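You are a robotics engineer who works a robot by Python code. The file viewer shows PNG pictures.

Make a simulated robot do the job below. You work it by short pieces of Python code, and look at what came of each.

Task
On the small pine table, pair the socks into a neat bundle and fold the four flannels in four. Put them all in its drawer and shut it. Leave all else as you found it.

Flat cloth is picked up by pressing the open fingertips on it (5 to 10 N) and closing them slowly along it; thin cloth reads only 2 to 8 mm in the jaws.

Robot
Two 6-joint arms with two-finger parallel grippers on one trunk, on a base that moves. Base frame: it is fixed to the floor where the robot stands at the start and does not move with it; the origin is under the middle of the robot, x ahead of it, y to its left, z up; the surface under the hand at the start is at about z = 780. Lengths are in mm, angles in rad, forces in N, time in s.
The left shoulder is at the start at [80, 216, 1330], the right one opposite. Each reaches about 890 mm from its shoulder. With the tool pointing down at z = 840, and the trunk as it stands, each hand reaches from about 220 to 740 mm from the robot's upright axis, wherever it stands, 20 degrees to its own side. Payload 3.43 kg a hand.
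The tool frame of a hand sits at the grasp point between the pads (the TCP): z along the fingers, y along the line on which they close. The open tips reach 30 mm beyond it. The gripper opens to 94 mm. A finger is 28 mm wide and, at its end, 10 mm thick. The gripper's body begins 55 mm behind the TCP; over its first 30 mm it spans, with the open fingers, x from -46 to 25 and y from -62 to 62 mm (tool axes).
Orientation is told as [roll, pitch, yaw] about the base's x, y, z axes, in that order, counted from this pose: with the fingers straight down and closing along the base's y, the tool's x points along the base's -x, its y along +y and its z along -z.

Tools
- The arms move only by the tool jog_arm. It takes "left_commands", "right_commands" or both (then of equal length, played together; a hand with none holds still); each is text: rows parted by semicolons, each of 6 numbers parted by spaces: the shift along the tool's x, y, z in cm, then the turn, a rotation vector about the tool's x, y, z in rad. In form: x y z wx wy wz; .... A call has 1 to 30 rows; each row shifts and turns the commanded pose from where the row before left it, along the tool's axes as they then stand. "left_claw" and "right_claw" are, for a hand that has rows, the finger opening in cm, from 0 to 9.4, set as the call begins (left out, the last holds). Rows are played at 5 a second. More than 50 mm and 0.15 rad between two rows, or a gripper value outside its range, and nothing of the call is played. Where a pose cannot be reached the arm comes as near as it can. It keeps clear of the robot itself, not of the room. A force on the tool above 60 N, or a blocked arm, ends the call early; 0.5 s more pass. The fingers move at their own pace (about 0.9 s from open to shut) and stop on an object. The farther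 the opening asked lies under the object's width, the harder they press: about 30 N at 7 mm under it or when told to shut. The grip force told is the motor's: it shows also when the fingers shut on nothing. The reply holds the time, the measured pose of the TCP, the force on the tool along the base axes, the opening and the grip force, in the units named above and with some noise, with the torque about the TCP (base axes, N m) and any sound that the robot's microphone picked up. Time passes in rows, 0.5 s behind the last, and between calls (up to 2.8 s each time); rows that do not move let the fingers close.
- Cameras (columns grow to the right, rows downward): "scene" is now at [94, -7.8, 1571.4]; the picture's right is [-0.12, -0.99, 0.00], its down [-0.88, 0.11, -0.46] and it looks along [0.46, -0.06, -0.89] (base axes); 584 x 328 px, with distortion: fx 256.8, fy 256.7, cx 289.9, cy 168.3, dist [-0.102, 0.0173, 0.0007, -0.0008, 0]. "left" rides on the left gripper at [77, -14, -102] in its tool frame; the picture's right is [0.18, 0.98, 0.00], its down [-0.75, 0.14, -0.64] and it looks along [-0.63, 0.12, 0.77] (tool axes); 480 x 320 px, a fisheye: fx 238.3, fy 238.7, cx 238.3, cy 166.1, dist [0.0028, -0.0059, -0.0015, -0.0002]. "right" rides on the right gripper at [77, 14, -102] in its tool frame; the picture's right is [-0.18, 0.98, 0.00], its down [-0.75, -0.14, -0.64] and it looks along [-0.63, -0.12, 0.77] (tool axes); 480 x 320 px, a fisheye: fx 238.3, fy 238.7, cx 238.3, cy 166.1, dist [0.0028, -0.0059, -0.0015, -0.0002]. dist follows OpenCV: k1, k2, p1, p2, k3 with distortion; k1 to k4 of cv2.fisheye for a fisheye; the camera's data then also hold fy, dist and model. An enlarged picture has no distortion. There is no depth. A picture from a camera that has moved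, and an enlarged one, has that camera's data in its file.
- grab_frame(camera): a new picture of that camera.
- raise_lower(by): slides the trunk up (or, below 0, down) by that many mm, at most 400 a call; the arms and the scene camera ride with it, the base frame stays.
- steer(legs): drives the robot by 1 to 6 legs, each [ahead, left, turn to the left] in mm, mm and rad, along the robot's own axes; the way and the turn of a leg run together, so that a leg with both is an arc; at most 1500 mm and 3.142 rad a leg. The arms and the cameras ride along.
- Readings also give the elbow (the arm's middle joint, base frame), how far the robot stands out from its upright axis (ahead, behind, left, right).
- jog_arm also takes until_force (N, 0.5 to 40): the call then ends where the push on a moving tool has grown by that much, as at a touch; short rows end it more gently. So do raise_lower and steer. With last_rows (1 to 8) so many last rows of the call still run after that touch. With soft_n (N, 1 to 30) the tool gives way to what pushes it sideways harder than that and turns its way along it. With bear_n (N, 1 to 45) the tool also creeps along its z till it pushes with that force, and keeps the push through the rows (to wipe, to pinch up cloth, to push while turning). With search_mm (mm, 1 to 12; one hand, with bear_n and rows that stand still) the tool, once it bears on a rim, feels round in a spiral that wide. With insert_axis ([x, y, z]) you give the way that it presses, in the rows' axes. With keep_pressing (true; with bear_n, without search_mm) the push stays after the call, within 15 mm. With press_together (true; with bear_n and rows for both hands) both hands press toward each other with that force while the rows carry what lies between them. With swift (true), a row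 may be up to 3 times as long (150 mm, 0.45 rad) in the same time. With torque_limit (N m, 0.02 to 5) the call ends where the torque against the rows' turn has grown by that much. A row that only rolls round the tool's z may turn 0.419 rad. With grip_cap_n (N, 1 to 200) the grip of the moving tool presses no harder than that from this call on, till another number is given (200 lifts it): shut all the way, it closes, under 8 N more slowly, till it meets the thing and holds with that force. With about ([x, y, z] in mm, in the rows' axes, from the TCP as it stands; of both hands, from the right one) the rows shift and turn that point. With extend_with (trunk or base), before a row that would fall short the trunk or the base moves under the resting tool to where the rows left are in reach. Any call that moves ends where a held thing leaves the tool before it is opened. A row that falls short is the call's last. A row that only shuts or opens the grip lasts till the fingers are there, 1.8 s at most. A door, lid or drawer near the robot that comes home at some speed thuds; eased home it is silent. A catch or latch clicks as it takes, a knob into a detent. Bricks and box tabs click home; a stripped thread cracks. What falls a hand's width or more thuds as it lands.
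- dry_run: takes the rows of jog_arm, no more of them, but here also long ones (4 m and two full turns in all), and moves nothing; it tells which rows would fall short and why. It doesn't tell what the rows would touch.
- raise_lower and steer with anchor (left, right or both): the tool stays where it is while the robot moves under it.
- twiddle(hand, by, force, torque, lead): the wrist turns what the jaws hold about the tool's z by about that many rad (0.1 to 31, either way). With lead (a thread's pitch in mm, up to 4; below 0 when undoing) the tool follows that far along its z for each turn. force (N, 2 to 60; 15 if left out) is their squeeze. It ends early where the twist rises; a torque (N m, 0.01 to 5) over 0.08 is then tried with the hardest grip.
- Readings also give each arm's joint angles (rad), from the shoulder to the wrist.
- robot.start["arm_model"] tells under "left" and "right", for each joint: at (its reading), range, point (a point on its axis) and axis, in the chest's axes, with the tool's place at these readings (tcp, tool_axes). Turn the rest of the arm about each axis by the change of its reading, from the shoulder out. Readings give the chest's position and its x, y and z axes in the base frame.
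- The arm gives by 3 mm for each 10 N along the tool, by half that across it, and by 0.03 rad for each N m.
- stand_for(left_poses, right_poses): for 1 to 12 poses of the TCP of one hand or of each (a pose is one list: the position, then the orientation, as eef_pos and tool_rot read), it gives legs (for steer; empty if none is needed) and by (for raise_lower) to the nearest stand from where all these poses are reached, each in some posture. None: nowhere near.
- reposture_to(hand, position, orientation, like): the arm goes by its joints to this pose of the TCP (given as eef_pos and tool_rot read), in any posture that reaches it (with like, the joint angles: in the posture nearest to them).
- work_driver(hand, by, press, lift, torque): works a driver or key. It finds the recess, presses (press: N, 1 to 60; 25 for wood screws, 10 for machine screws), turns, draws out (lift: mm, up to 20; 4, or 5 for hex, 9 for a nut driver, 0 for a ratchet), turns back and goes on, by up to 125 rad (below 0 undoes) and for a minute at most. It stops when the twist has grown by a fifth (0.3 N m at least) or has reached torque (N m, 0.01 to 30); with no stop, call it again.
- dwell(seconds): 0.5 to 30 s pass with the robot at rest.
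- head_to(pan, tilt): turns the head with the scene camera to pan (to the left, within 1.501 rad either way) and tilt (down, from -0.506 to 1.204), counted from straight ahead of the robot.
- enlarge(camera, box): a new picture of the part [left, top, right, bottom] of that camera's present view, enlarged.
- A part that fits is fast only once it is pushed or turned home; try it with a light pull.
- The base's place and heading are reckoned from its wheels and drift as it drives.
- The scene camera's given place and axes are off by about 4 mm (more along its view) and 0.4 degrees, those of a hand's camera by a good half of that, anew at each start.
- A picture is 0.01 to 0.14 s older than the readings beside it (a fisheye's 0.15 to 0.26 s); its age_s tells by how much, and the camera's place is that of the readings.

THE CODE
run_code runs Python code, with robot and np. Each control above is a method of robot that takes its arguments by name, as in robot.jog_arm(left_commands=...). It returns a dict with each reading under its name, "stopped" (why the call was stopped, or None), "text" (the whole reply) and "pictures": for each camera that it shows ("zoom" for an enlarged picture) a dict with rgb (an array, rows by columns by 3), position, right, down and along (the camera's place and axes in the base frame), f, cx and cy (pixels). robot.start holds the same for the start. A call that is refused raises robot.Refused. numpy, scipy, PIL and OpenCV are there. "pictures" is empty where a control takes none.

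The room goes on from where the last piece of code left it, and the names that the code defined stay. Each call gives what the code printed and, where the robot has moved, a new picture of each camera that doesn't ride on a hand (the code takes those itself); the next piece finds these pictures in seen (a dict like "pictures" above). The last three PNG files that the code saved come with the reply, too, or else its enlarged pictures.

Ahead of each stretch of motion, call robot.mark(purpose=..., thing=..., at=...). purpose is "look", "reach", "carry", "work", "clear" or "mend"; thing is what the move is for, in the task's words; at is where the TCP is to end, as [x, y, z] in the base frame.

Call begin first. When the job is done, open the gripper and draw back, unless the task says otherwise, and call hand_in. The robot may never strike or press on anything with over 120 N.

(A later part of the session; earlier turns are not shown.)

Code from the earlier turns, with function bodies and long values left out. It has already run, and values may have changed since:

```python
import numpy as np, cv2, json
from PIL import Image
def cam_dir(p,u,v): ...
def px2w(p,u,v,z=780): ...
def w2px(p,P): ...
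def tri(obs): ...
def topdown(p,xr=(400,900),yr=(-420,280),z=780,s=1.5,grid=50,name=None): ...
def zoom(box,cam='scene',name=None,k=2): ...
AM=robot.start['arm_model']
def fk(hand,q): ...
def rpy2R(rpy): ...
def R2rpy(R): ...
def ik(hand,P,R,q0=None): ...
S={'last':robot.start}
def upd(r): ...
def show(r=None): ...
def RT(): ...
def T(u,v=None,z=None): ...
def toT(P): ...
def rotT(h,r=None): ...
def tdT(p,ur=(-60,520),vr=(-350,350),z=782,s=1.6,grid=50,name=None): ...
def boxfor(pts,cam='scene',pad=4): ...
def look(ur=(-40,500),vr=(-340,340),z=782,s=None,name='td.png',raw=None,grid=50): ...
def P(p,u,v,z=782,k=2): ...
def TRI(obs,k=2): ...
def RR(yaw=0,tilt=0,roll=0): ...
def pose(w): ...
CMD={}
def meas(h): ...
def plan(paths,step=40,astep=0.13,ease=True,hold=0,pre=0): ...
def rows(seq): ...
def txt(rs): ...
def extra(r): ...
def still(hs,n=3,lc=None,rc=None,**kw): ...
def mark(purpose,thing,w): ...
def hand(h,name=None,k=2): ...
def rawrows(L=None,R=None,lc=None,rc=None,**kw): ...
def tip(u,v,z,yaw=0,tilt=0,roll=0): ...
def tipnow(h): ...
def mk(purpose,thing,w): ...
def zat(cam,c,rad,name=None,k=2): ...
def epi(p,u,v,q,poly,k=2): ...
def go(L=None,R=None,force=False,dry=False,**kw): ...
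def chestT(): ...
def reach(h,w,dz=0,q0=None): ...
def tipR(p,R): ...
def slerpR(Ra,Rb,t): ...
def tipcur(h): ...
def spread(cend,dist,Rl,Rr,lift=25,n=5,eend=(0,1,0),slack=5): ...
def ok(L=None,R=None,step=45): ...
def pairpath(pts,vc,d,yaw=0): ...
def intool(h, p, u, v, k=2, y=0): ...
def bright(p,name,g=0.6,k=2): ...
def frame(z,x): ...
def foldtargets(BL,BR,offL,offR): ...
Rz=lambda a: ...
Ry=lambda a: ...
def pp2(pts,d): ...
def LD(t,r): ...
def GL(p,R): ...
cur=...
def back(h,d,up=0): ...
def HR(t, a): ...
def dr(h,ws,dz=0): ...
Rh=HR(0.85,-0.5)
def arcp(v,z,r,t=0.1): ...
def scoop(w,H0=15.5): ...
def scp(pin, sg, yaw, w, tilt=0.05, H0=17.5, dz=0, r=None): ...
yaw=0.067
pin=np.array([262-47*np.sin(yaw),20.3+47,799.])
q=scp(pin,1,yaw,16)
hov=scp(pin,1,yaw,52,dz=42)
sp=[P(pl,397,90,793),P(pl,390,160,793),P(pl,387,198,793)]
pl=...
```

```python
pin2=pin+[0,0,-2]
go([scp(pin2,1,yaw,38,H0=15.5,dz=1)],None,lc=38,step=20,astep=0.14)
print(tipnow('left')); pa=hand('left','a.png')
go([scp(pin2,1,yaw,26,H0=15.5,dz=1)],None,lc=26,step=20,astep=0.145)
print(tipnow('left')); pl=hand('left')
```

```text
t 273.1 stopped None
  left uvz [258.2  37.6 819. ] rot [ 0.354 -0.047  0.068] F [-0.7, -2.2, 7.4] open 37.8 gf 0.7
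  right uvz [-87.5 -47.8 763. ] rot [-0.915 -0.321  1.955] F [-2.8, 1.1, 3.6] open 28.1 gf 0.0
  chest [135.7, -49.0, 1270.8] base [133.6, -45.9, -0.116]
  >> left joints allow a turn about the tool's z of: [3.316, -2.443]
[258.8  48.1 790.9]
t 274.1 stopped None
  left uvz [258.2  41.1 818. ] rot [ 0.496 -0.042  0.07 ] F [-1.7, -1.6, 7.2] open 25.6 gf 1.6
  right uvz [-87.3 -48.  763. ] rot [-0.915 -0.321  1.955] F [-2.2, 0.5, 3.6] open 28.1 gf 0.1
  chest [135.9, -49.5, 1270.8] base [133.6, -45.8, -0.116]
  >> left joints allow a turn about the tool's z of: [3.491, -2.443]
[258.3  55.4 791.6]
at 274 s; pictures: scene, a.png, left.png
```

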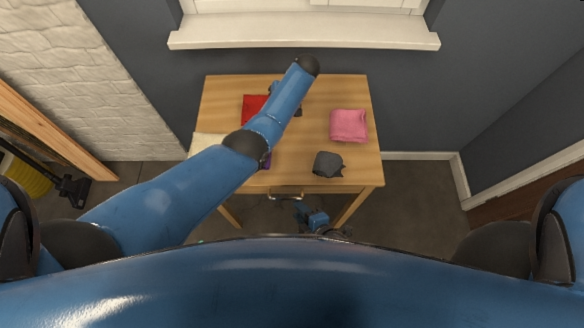

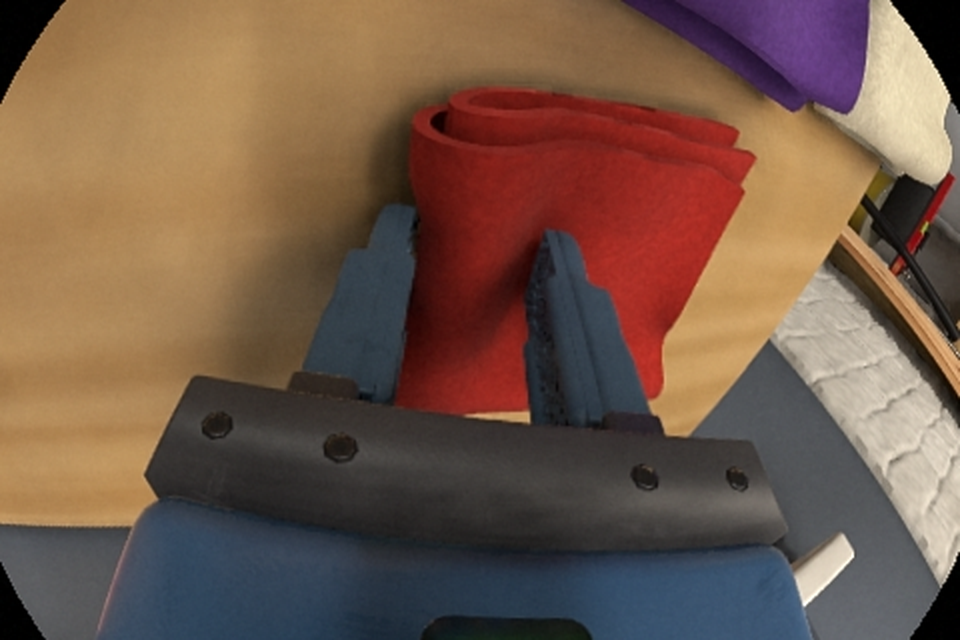

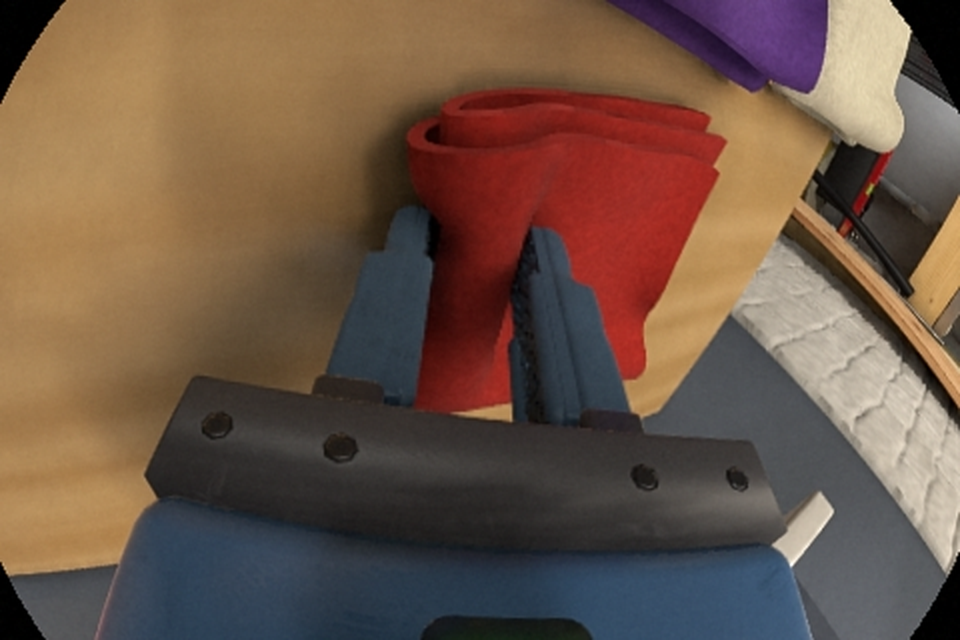

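```python
go([scp(pin2,1,yaw,16,r=0.62,dz=1)],None,lc=0,step=20,astep=0.145,hold=3)
print(tipnow('left')); pl=hand('left'); plz=zoom([180,40,340,200],'left','zl.png')
```

```text
t 276.0 stopped None
  left uvz [257.9  44.3 817. ] rot [ 0.627 -0.044  0.066] F [-0.9, 1.6, 8.8] open 10.4 gf 26.8
  right uvz [-87.4 -47.8 763. ] rot [-0.915 -0.321  1.955] F [-1.7, 0.7, 2.8] open 28.1 gf 0.1
  chest [135.9, -48.9, 1270.9] base [133.5, -45.9, -0.116]
  >> left joints allow a turn about the tool's z of: [3.491, -2.443]
[257.8  61.9 792.7]
at 276 s; pictures: scene, left.png, zl.png
```

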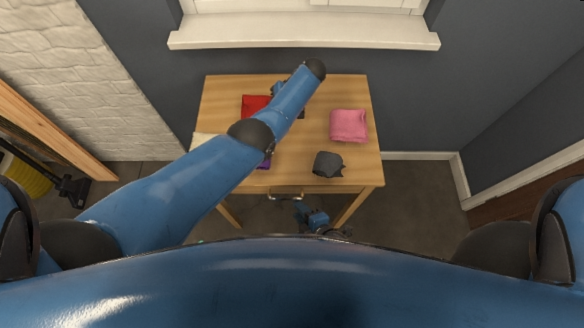

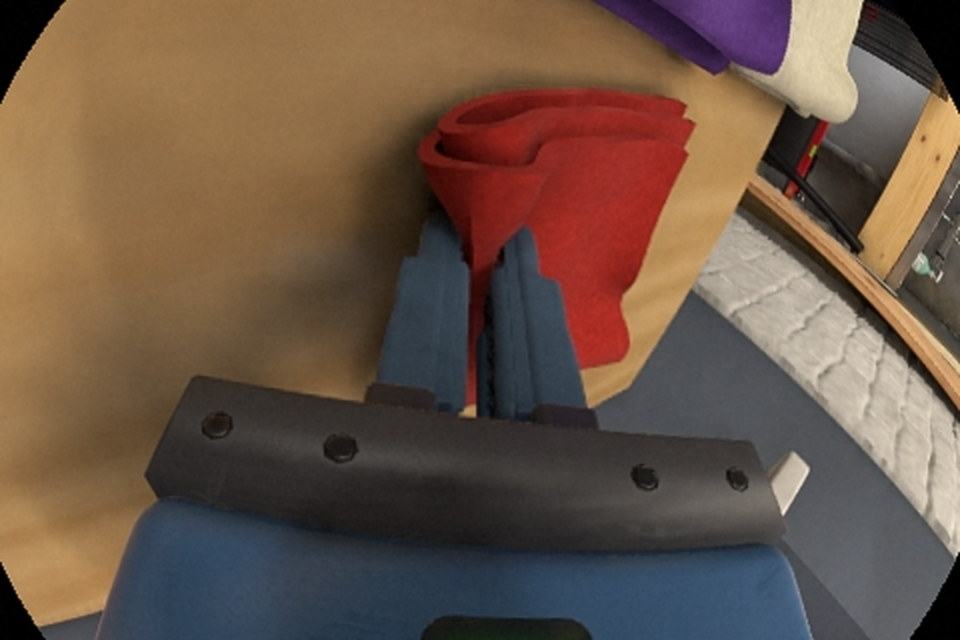

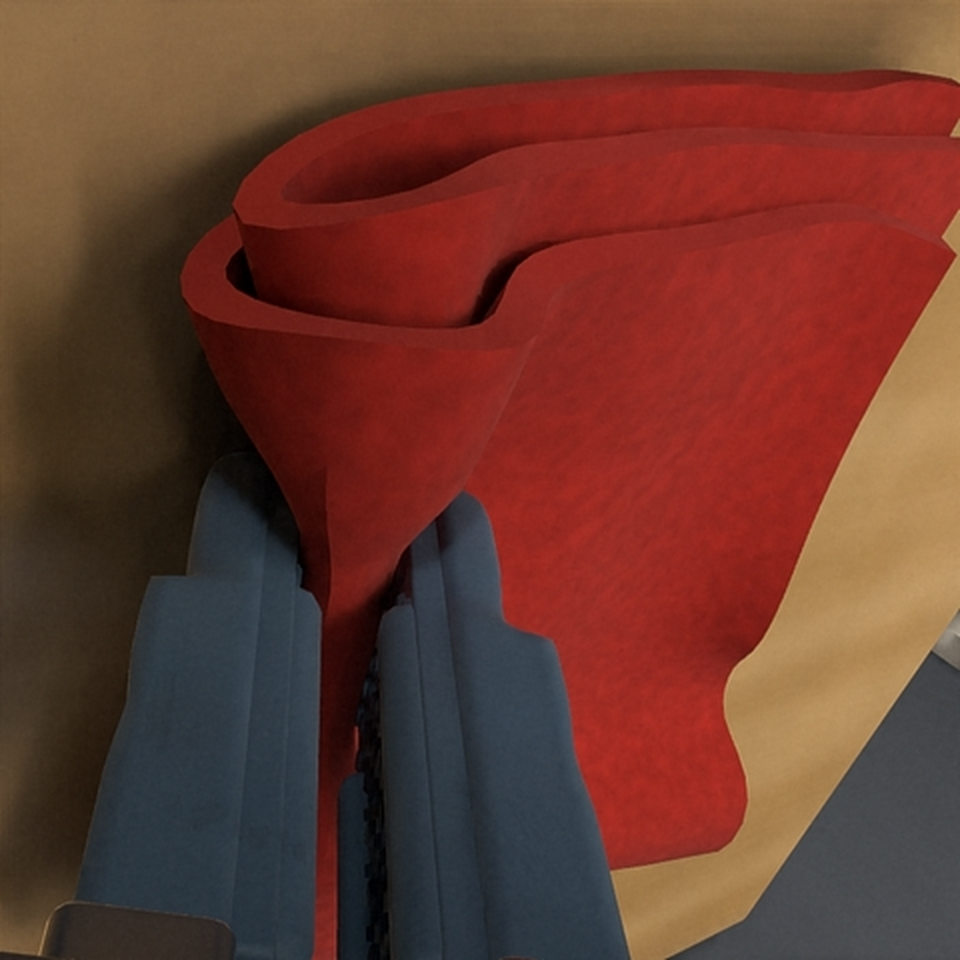

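```python
def cp(u,v,z,r,t,yw=0): return tipR([u,v,z],Rz(yw)@RR(0,t,r))
W=[cp(256,70,840,0.52,0.1,0.06),cp(238,92,900,0.33,0.28,0.05),cp(200,112,925,0.2,0.42,0.03),cp(120,140,930,0.15,0.5),cp(10,160,925,0.15,0.5)]
q=None
for w in W:
    q,e=reach('left',w,0,q); print(round(e,1),q.round(2))
print(dr('left',W))
```

```text
0.0 [-0.45  0.71  0.    1.05 -0.53 -1.9   0.4 ]
0.0 [-0.39  0.52  0.    1.61 -0.46 -1.98  0.27]
0.0 [-0.35  0.35  0.    1.98 -0.37 -1.98  0.21]
0.0 [-0.33  0.11  0.    2.34 -0.33 -1.99  0.16]
20.2 [-0.44 -0.16  0.    2.57 -0.41 -2.01  0.24]
left hand would fall short: row 5 (row 5: joint 3, 5 at its end (1 is at the shoulder); short by 32.0 mm and 0.0 rad; the last pose is in reach with the trunk moved by 50.0 mm; with extend_with the robot looks for a place from which the rows are in reach)
at 276 s; pictures: scene
```

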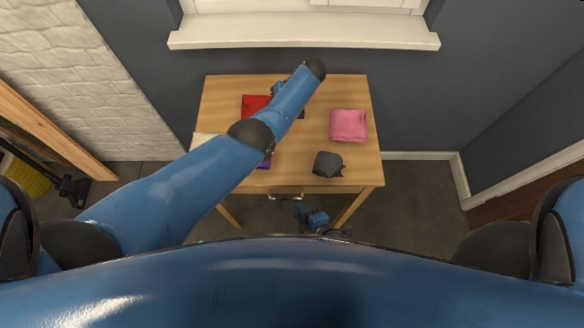

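```python
prz=zoom([190,15,280,130],'right','zr.png'); psz=zat('scene',[-15,0,703],60,'zs.png')
for pic,nm in ((prz,'zr.png'),(psz,'zs.png')):
    im=Image.open(nm); from PIL import ImageDraw; d=ImageDraw.Draw(im)
    for v in (-53,-25,2,25,55):
        x,y=2*np.array(w2px(pic,T(np.array([-19,v,703.])))); d.ellipse([x-4,y-4,x+4,y+4],outline=(0,255,0))
    im.save(nm)
```

```text
at 276 s; pictures: zr.png, zs.png
```

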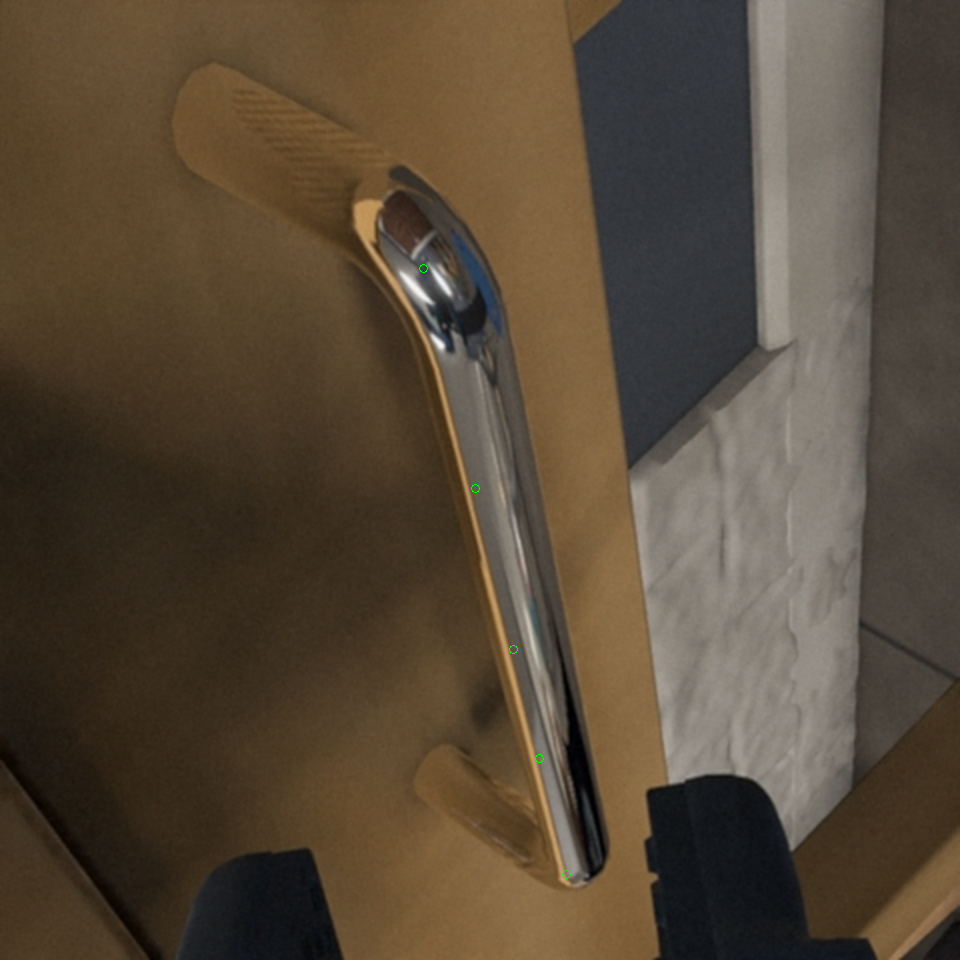

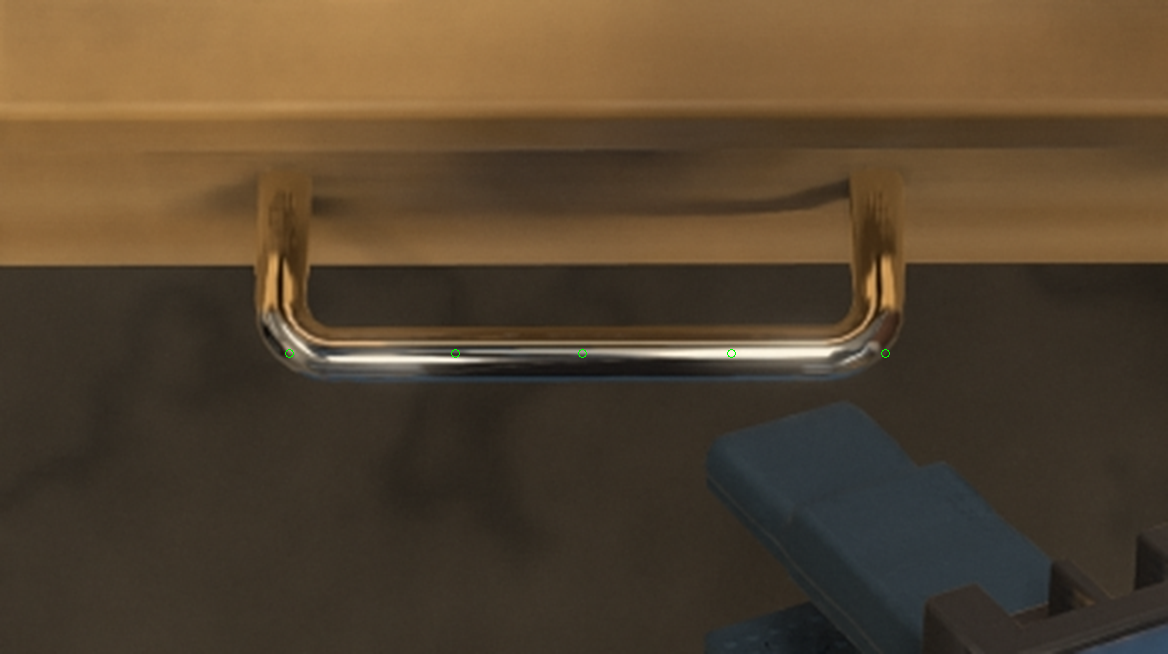

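```python
print(TRI([(psz,877,182),(prz,208,122)]),TRI([(psz,285,184),(prz,440,778)]))
bar=np.array([-20,2,702.])
W=[cp(256,70,840,0.52,0.12,0.06),cp(238,92,900,0.33,0.31,0.05),cp(195,112,925,0.2,0.47,0.03),cp(120,130,930,0.15,0.55)]
up=np.array([0,0,2.5])
Rw=[tipR(bar+up+s*Rh[:,2],Rh) for s in (-58,-35,-12,12)]
mk('carry','red flannel',W[-1])
go(W,Rw,step=28,hold=1)
print(tipnow('right'),bar+12*Rh[:,2])
pl=hand('left'); pr=hand('right'); ps=zat('scene',[110,130,880],110,'zs.png')
```

```text
(array([ 15.5, -52.8, 700.4]), [0.8, 0.8]) (array([ 13.2,  57.4, 701.4]), [0.9, 0.9])
t 278.5 stopped None
  left uvz [103.6 126.3 953.8] rot [ 0.155 -0.55  -0.004] F [0.2, -0.3, 1.2] open 9.7 gf 25.4
  right uvz [-31.6  -6.3 715.3] rot [-0.915 -0.321  1.964] F [-1.1, 0.0, 3.4] open 28.1 gf 0.0
  chest [136.4, -49.0, 1270.9] base [133.5, -45.9, -0.116]
  >> left joints allow a turn about the tool's z of: [3.142, -2.793]
  >> right joints allow a turn about the tool's z of: [3.665, -2.269]
[-11.8   8.1 697.9] [-12.08827301   7.75310646 695.0497236 ]
at 279 s; pictures: scene, left.png, right.png, zs.png
```

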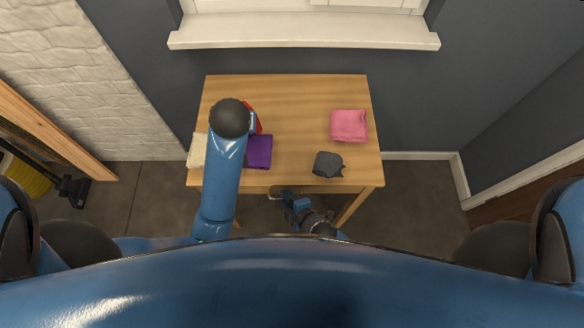

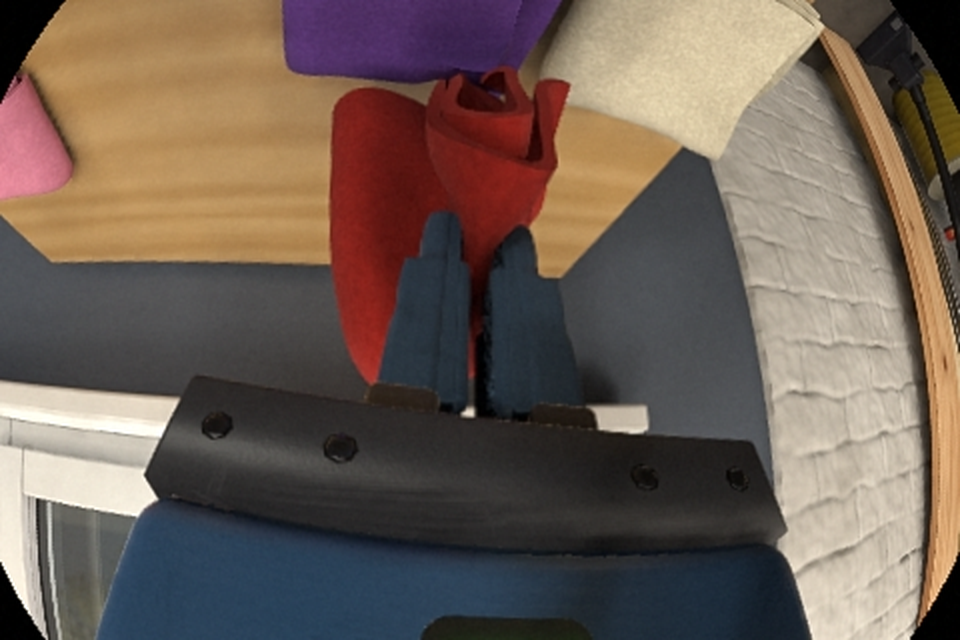

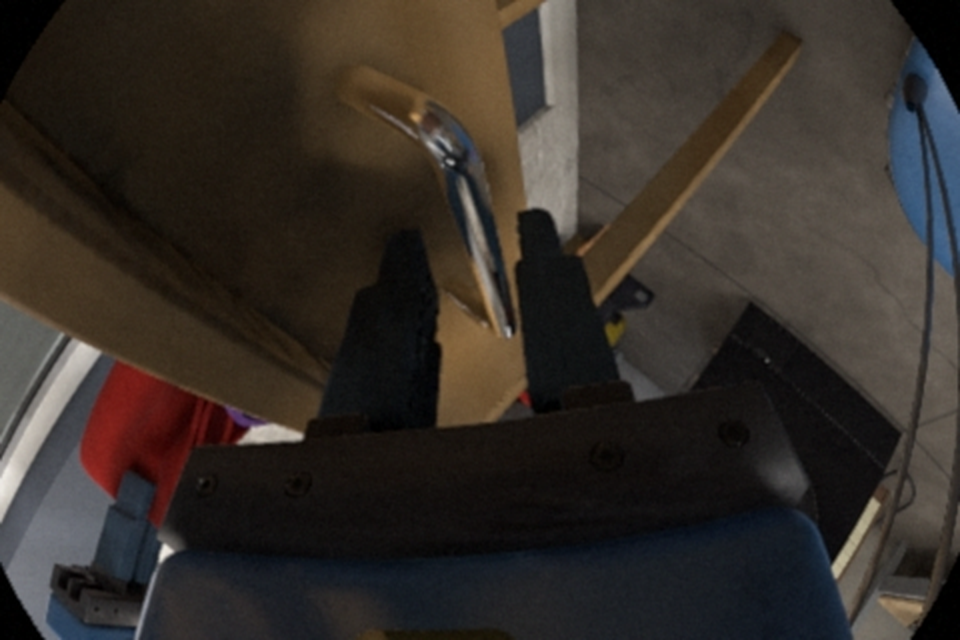

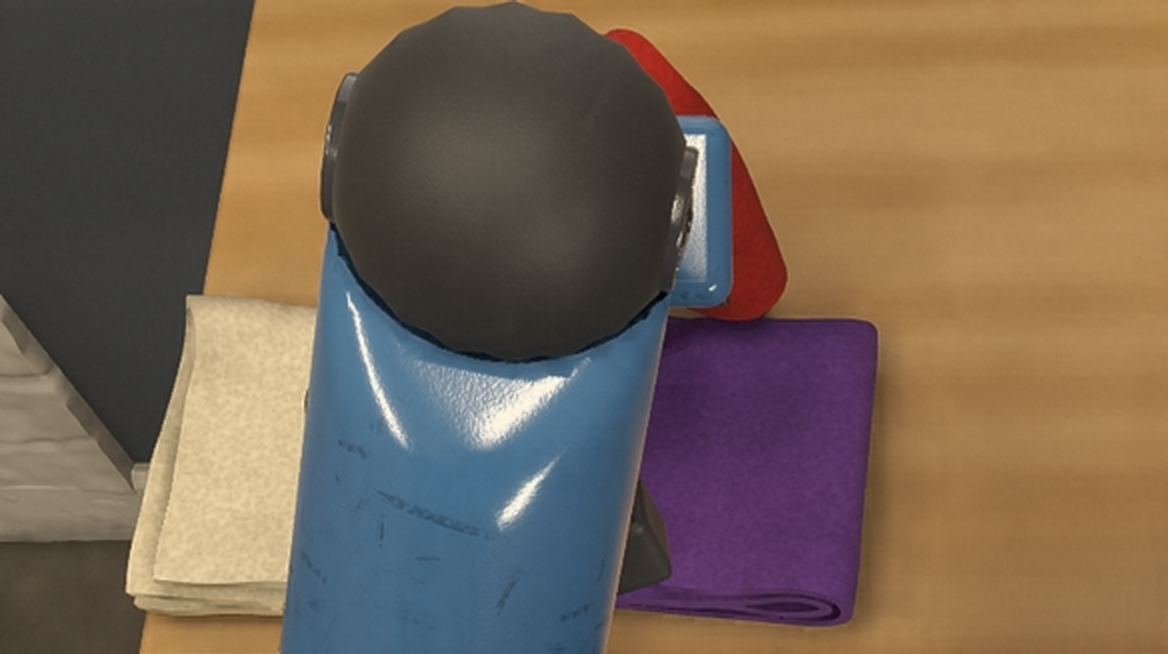

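```python
prz=zoom([10,160,150,300],'right','zr.png'); bright(prz,'zr.png',0.6)
plz=zoom([140,10,330,200],'left','zl.png')
for a,b in [((786,275),(333,120)),((745,320),(360,90)),((625,30),(375,385))]:
    print(TRI([(ps,)+a,(pl,)+b]))
```

```text
(array([163.7,  74. , 835. ]), [0.6, 0.6])
(array([144.7,  87.1, 833.3]), [1.8, 1.8])
(array([171.3, 107. , 961.4]), [5.5, 5.5])
at 279 s; pictures: zr.png, zl.png
```

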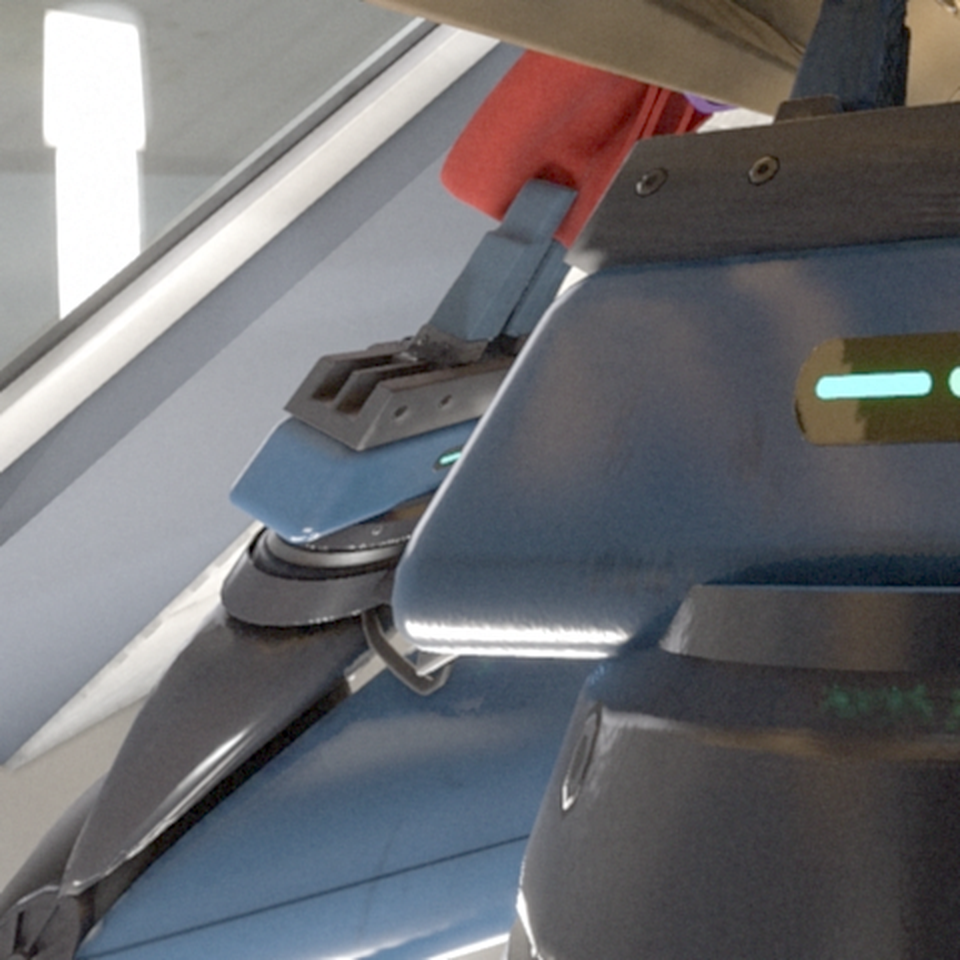

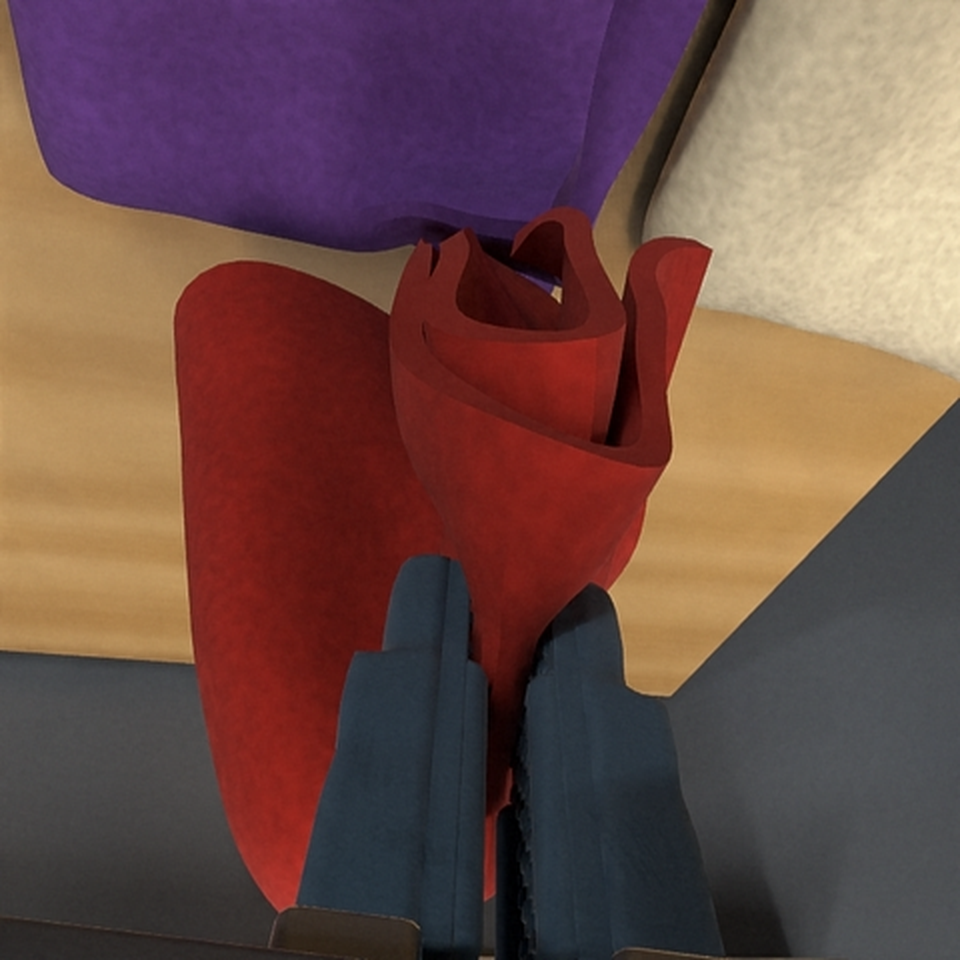

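```python
mk('reach','drawer handle',tipR(bar+12*Rh[:,2],Rh))
go(None,[tipR(bar+12*Rh[:,2],Rh)],rc=0,hold=3)
def HP(du,t,a=-0.5):
    R=HR(t,a); return tipR(bar-[du,0,0]+12*R[:,2],R)
for ws in ([HP(30,0.72),HP(65,0.56),HP(105,0.45)],[HP(30,0.7),HP(65,0.5),HP(115,0.38)],[HP(30,0.72,-0.55),HP(65,0.58,-0.62),HP(115,0.48,-0.7)]):
    print(dr('right',ws))
```

```text
t 280.2 stopped None
  left uvz [103.6 126.7 953.3] rot [ 0.15  -0.548  0.002] F [-0.2, 1.7, 0.6] open 9.7 gf 25.2
  right uvz [-32.8  -6.8 711.4] rot [-0.911 -0.325  1.958] F [-3.7, 1.7, 3.3] open 9.7 gf 29.7
  chest [136.3, -48.8, 1270.8] base [133.4, -45.9, -0.116]
  >> right joints allow a turn about the tool's z of: [3.665, -2.269]
every row is in reach
every row is in reach
every row is in reach
at 280 s; pictures: scene
```

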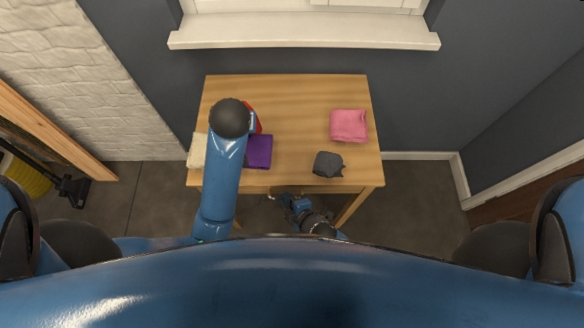

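```python
ws=[HP(30,0.72),HP(65,0.56),HP(105,0.45)]
mk('work','drawer',ws[-1])
go(None,ws,step=12,astep=0.06,hold=2)
pr=hand('right'); ps=zat('scene',[-50,0,720],170,'zs.png')
```

```text
t 282.7 stopped None
  left uvz [104.4 125.9 952.8] rot [ 0.15  -0.546  0.   ] F [-1.8, 1.3, -0.5] open 9.7 gf 25.5
  right uvz [-129.4   -7.7  716.7] rot [-0.518 -0.449  1.808] F [2.4, -4.8, 5.3] open 9.7 gf 29.7
  chest [137.2, -49.6, 1270.9] base [133.5, -46.0, -0.116]
  >> right joints allow a turn about the tool's z of: [1.222, -2.269]
at 283 s; pictures: scene, right.png, zs.png
```

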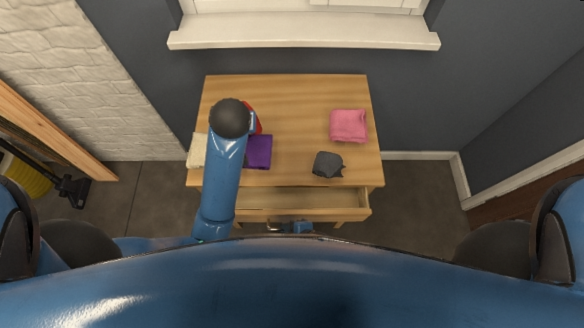

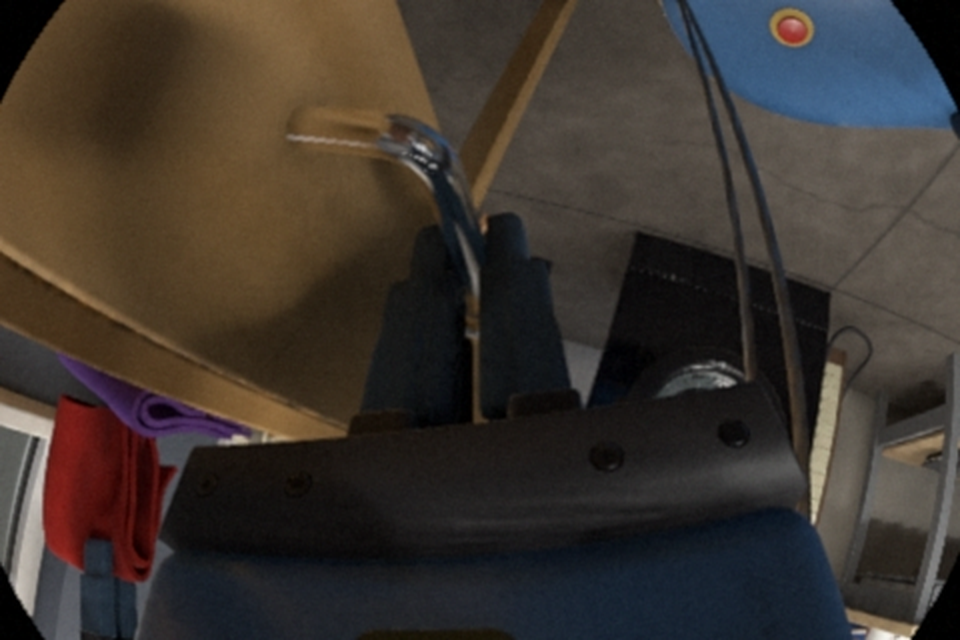

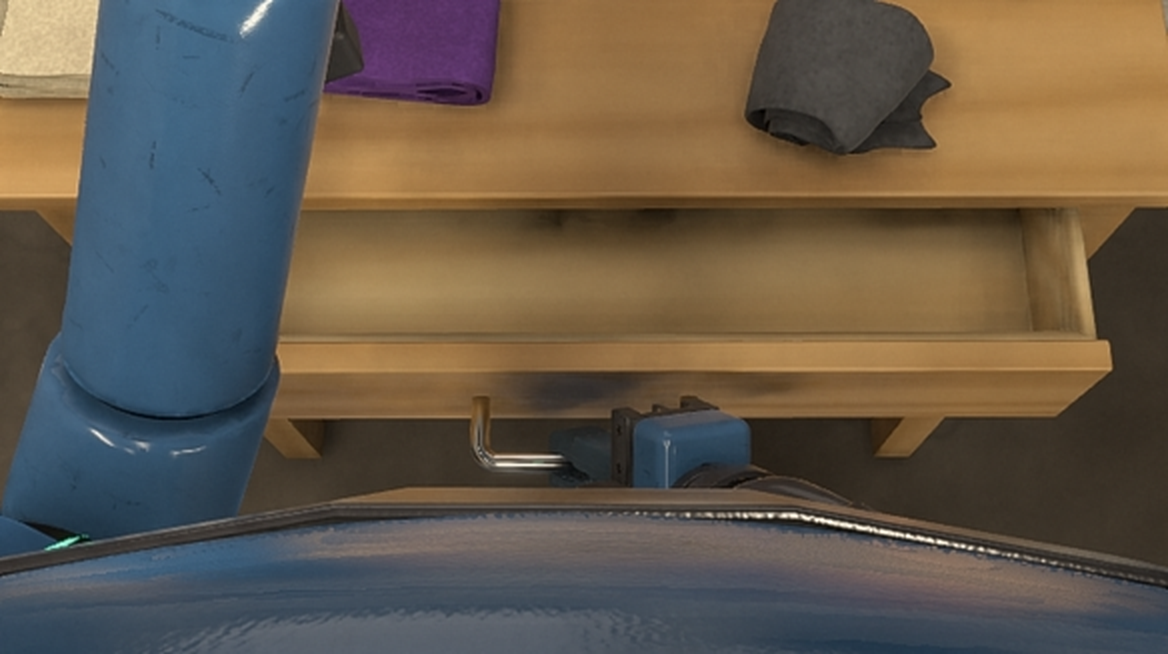

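```python
for z in (735,745,755): print(z,'front top',P(ps,1110,341,z),P(ps,1112,370,z),'side top',P(ps,1082,333,z),P(ps,1095,333,z),P(ps,1063,212,z),'inner front',P(ps,700,334,z))
for z in (650,660,670): print(z,'floor corner',P(ps,1033,330,z),P(ps,1019,212,z),'front bottom',P(ps,1058,416,z))
mark('work','drawer',list(HP(215,0.45)[0]))
r=upd(robot.steer(legs=[[-110,0,0]])); CMD.clear(); show(); extra(r)
pr=hand('right'); ps=zat('scene',[-90,0,700],200,'zs.png')
```

```text
735 front top [ -63.2 -266.8  735. ] [ -78.2 -265.8  735. ] side top [ -59. -253.  735.] [ -59.  -259.6  735. ] [   6.8 -251.1  735. ] inner front [-59.5 -57.1 735. ]
745 front top [ -65.8 -263.5  745. ] [ -80.7 -262.5  745. ] side top [ -61.7 -249.9  745. ] [ -61.7 -256.4  745. ] [   3.2 -248.   745. ] inner front [-62.2 -56.5 745. ]
755 front top [ -68.5 -260.2  755. ] [ -83.2 -259.2  755. ] side top [ -64.4 -246.7  755. ] [ -64.4 -253.2  755. ] [-4.000e-01 -2.449e+02  7.550e+02] inner front [-64.9 -55.9 755. ]
650 floor corner [ -33.9 -251.8  650. ] [  37.3 -251.5  650. ] front bottom [ -83.  -260.2  650. ]
660 floor corner [ -36.7 -249.   660. ] [  33.7 -248.7  660. ] front bottom [ -85.2 -257.3  660. ]
670 floor corner [ -39.5 -246.2  670. ] [  30.1 -245.9  670. ] front bottom [ -87.4 -254.4  670. ]
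t 284.3 stopped None
  left uvz [ -6.2 125.  953.5] rot [ 0.15  -0.548 -0.   ] F [-1.4, 1.0, 2.0] open 9.7 gf 25.4
  right uvz [-240.6   -8.7  716.7] rot [-0.513 -0.449  1.807] F [0.3, -2.6, 5.0] open 9.7 gf 30.6
  chest [26.7, -37.2, 1270.9] base [25.5, -34.2, -0.117]
at 286 s; pictures: scene, right.png, zs.png
```

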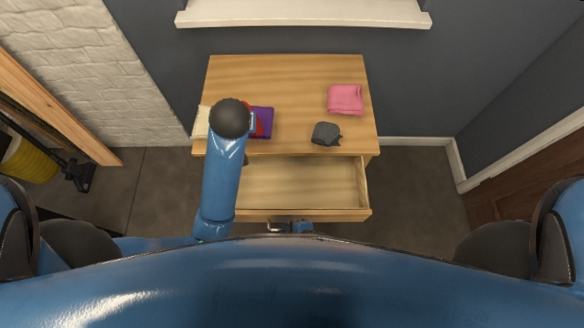

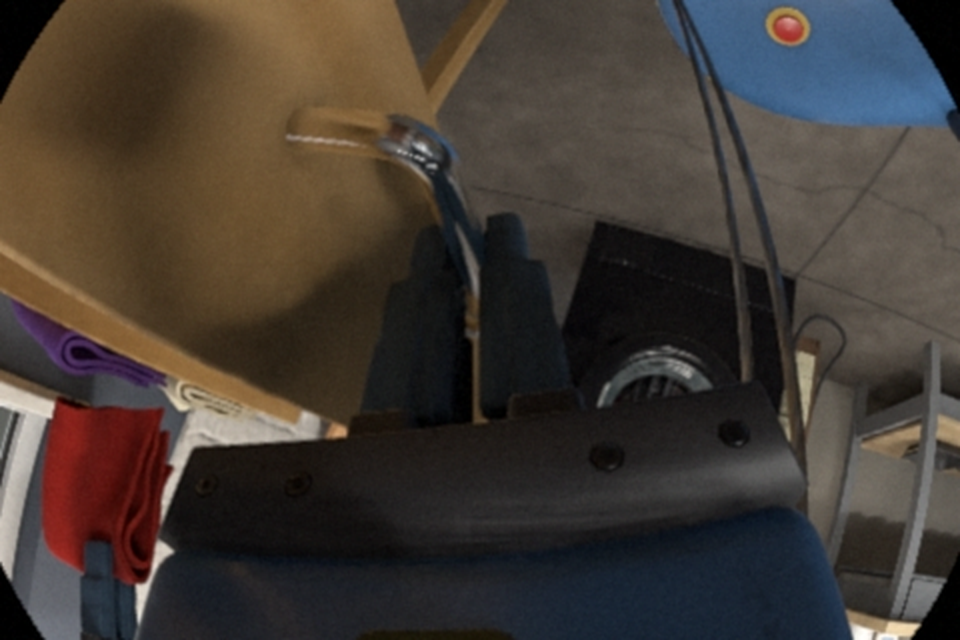

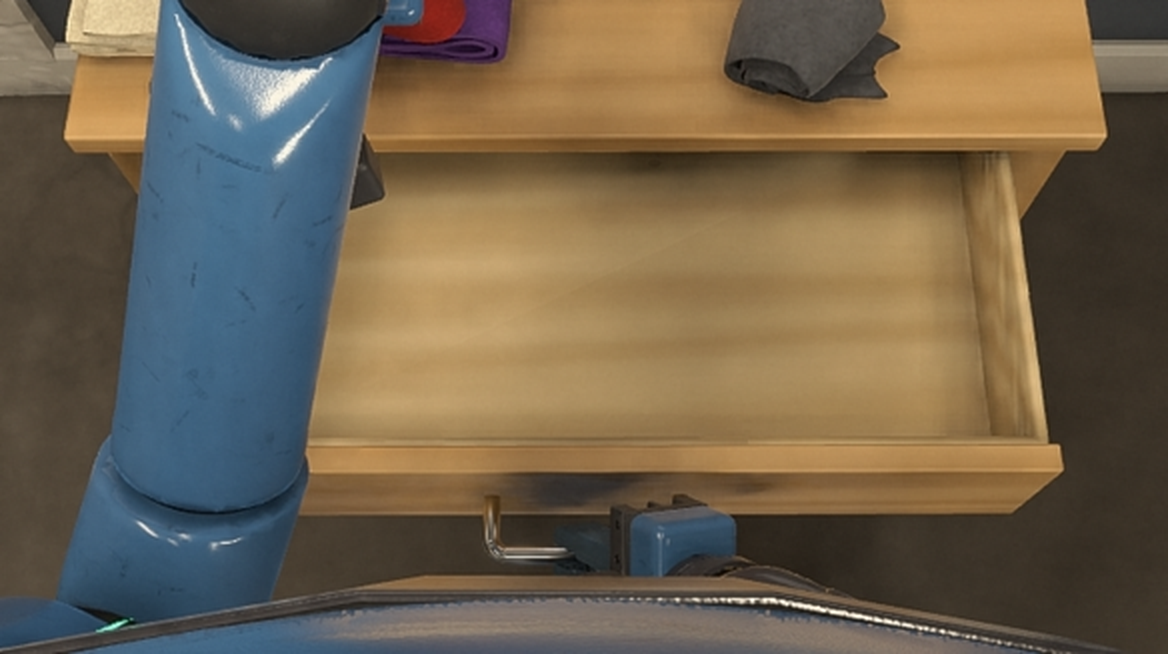

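```python
for z in (660,665,670): print(z,'floor line',P(ps,992,432,z),P(ps,960,155,z))
for z in (745,750): print(z,'wall top in',P(ps,1032,437,z),P(ps,1000,155,z),'front in',P(ps,700,437,z),P(ps,700,446,z),P(ps,700,472,z))
print('table edge',P(ps,700,137,780),P(ps,1105,135,780),P(ps,66,138,780))
def mint(h,u,v,z,r,dz=0):
    for t in np.arange(0,0.9,0.05):
        q,e=reach(h,cp(u,v,z,r,t),dz)
        if e<0.5 and abs(q[5])<1.98 and 0.15<q[3]<2.53: return round(t,2)
    return None
for dz in (0,60):
    print('dz',dz)
    for z,r in ((900,0.3),(875,0.3),(875,0.6),(830,0.6),(790,0.7),(760,0.7),(720,0.7),(680,0.62)):
        print(z,r,'left',mint('left',-100,180,z,r,dz),mint('left',-90,120,z,r,dz),'right',mint('right',-100,180,z,r,dz),mint('right',-100,20,z,r,dz),'pinkL',mint('left',-100,-60,z,-r,dz),'pinkR',mint('right',-100,-60,z,-r,dz))
    print('pink pick',[(mint(h,211,-165,791,-0.31,dz),mint(h,211,-185,792,-0.62,dz)) for h in ('left','right')],'cream pick',[(mint(h,115,205,791,0.31,dz),mint(h,115,224,792,0.62,dz)) for h in ('left','right')])
```

```text
660 floor line [-146.4 -250.9  660. ] [  46.7 -251.1  660. ]
665 floor line [-147.8 -249.5  665. ] [  44.2 -249.7  665. ]
670 floor line [-149.2 -248.1  670. ] [  41.7 -248.3  670. ]
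745 wall top in [-172.9 -249.1  745. ] [   3.8 -251.6  745. ] front in [-172.7  -63.2  745. ] [-177.8  -63.   745. ] [-192.5  -62.6  745. ]
750 wall top in [-174.2 -247.5  750. ] [   1.3 -250.   750. ] front in [-174.   -62.8  750. ] [-179.2  -62.7  750. ] [-193.8  -62.3  750. ]
table edge [ -1.8 -65.8 780. ] [-7.000e-01 -3.038e+02  7.800e+02] [ -2.1 306.3 780. ]
dz 0
900 0.3 left None 0.55 right 0.1 0.3 pinkL 0.3 pinkR 0.7
875 0.3 left 0.4 0.5 right 0.0 0.2 pinkL 0.2 pinkR 0.65
875 0.6 left 0.55 0.7 right 0.0 0.0 pinkL 0.0 pinkR None
830 0.6 left 0.4 0.55 right 0.0 0.0 pinkL 0.0 pinkR 0.8
790 0.7 left 0.3 0.5 right 0.0 0.0 pinkL 0.0 pinkR 0.8
760 0.7 left 0.2 0.35 right 0.0 0.0 pinkL 0.0 pinkR 0.65
720 0.7 left 0.05 0.15 right 0.0 0.0 pinkL 0.0 pinkR 0.35
680 0.62 left 0.0 0.0 right 0.0 0.0 pinkL 0.0 pinkR 0.0
pink pick [(np.float64(0.25), np.float64(0.2)), (np.float64(0.0), np.float64(0.05))] cream pick [(np.float64(0.0), np.float64(0.0)), (np.float64(0.0), np.float64(0.0))]
dz 60
900 0.3 left 0.3 0.4 right 0.0 0.05 pinkL 0.05 pinkR 0.5
875 0.3 left 0.25 0.3 right 0.0 0.0 pinkL 0.0 pinkR 0.4
875 0.6 left 0.35 0.5 right 0.0 0.0 pinkL 0.0 pinkR 0.75
830 0.6 left 0.2 0.3 right 0.0 0.0 pinkL 0.0 pinkR 0.55
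790 0.7 left 0.05 0.2 right 0.0 0.0 pinkL 0.0 pinkR 0.45
760 0.7 left 0.0 0.05 right 0.0 0.0 pinkL 0.0 pinkR 0.2
720 0.7 left 0.0 0.0 right 0.0 0.0 pinkL 0.0 pinkR 0.0
680 0.62 left 0.0 0.0 right 0.0 0.0 pinkL 0.0 pinkR 0.0
pink pick [(np.float64(0.4), np.float64(0.5)), (np.float64(0.1), np.float64(0.25))] cream pick [(np.float64(0.0), np.float64(0.0)), (np.float64(0.1), np.float64(0.1))]
at 286 s; pictures: none, as the robot has not moved
```

```python
prz=zoom([5,190,110,300],'right','zr.png'); bright(prz,'zr.png',0.6)
plz=zoom([140,10,330,200],'left','zl.png'); print(tipnow('left'))
```

```text
[  9.2 129.5 928.2]
at 286 s; pictures: zr.png, zl.png
```

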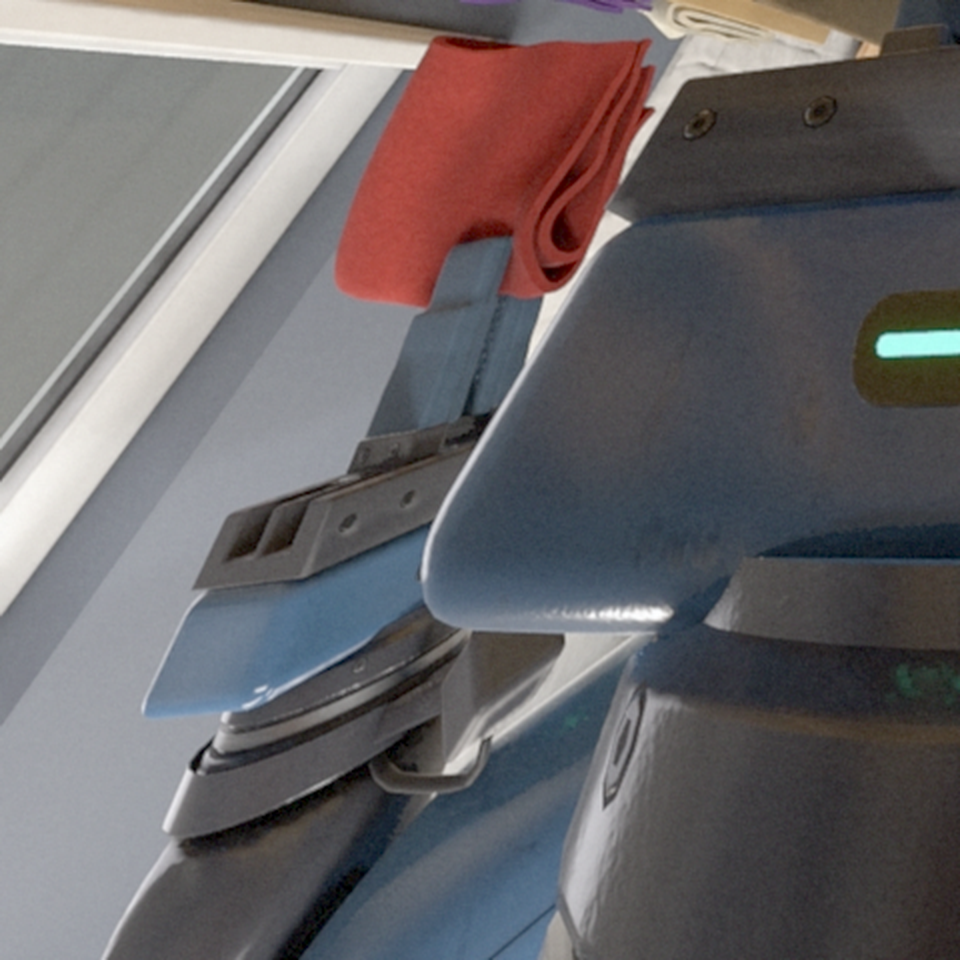

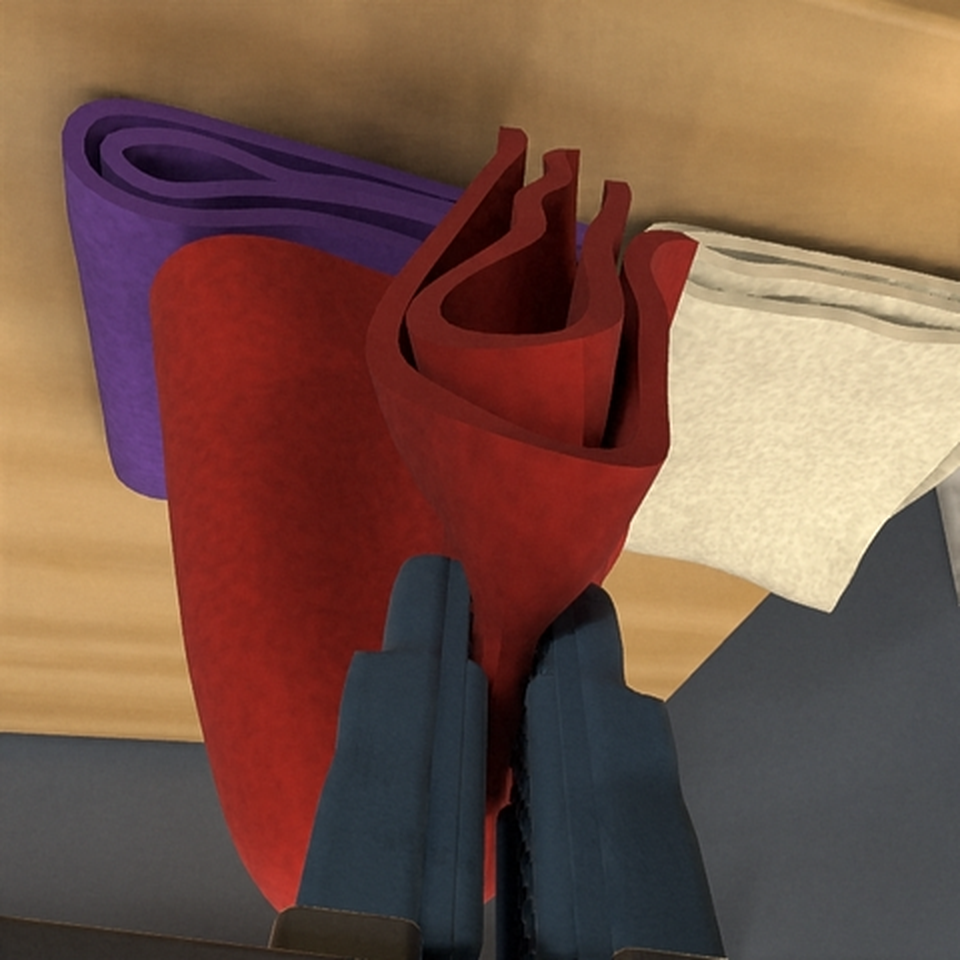

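```python
p_,R_=meas('left'); t_=p_+30*R_[:,2]
for nm,a,b in [('L1',(646,42),(513,130)),('L2',(652,68),(568,152)),('L3',(652,110),(618,185)),('far low',(440,38),(185,250)),('far low2',(437,42),(158,300)),('far top',(342,288),(270,900))]:
    X,e=TRI([(prz,)+a,(plz,)+b]); print(nm,X,e,'tool',(R_.T@(X-t_)).round(0))
```

```text
L1 [  9.3 138.1 812.8] [1.9, 1.9] tool [60. -6. 99.]
L2 [  1.6 145.9 826.5] [1.4, 1.4] tool [59.  4. 84.]
L3 [-11.4 149.6 849.1] [1.6, 1.6] tool [59. 11. 59.]
far low [ 39.9  68.8 832.4] [6.7, 6.7] tool [ 24. -75.  88.]
far low2 [ 45.2  67.2 837.4] [2.2, 2.2] tool [ 17. -76.  86.]
far top [ 46.4  96.3 961.9] [0.9, 0.9] tool [-49. -31. -14.]
at 286 s; pictures: none, as the robot has not moved
```

```python
psz=zat('scene',[115,60,795],90,'zs.png')
Wl=[cp(-20,138,920,0.13,0.53),cp(-55,150,900,0.12,0.45),cp(-95,165,862,0.1,0.28),cp(-95,175,820,0.08,0.1),cp(-91,180,792,0.08,0.0)]
Rr0=cur('right')[1]; Rr1=RR(0,0.05,0.31)
t0=tipcur('right')
Wr=[tipR(t0-22*Rr0[:,2],Rr0),tipR(t0-50*Rr0[:,2]+[8,-10,18],slerpR(Rr0,Rr1,0.1)),tipR([-190,-70,815],slerpR(Rr0,Rr1,0.45)),tipR([-50,-40,858],slerpR(Rr0,Rr1,0.85)),tipR([60,20,858],Rr1)]
print(dr('left',Wl)); print(dr('right',Wr))
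```

```text
left hand would fall short: row 4, 5 (row 4: joint 5 at its end (1 is at the shoulder); short by 40.0 mm and 0.192 rad; the last pose is in reach with the trunk moved by 50.0 mm; with extend_with the robot looks for a place from which the rows are in reach)
every row is in reach
at 286 s; pictures: scene, zs.png
```

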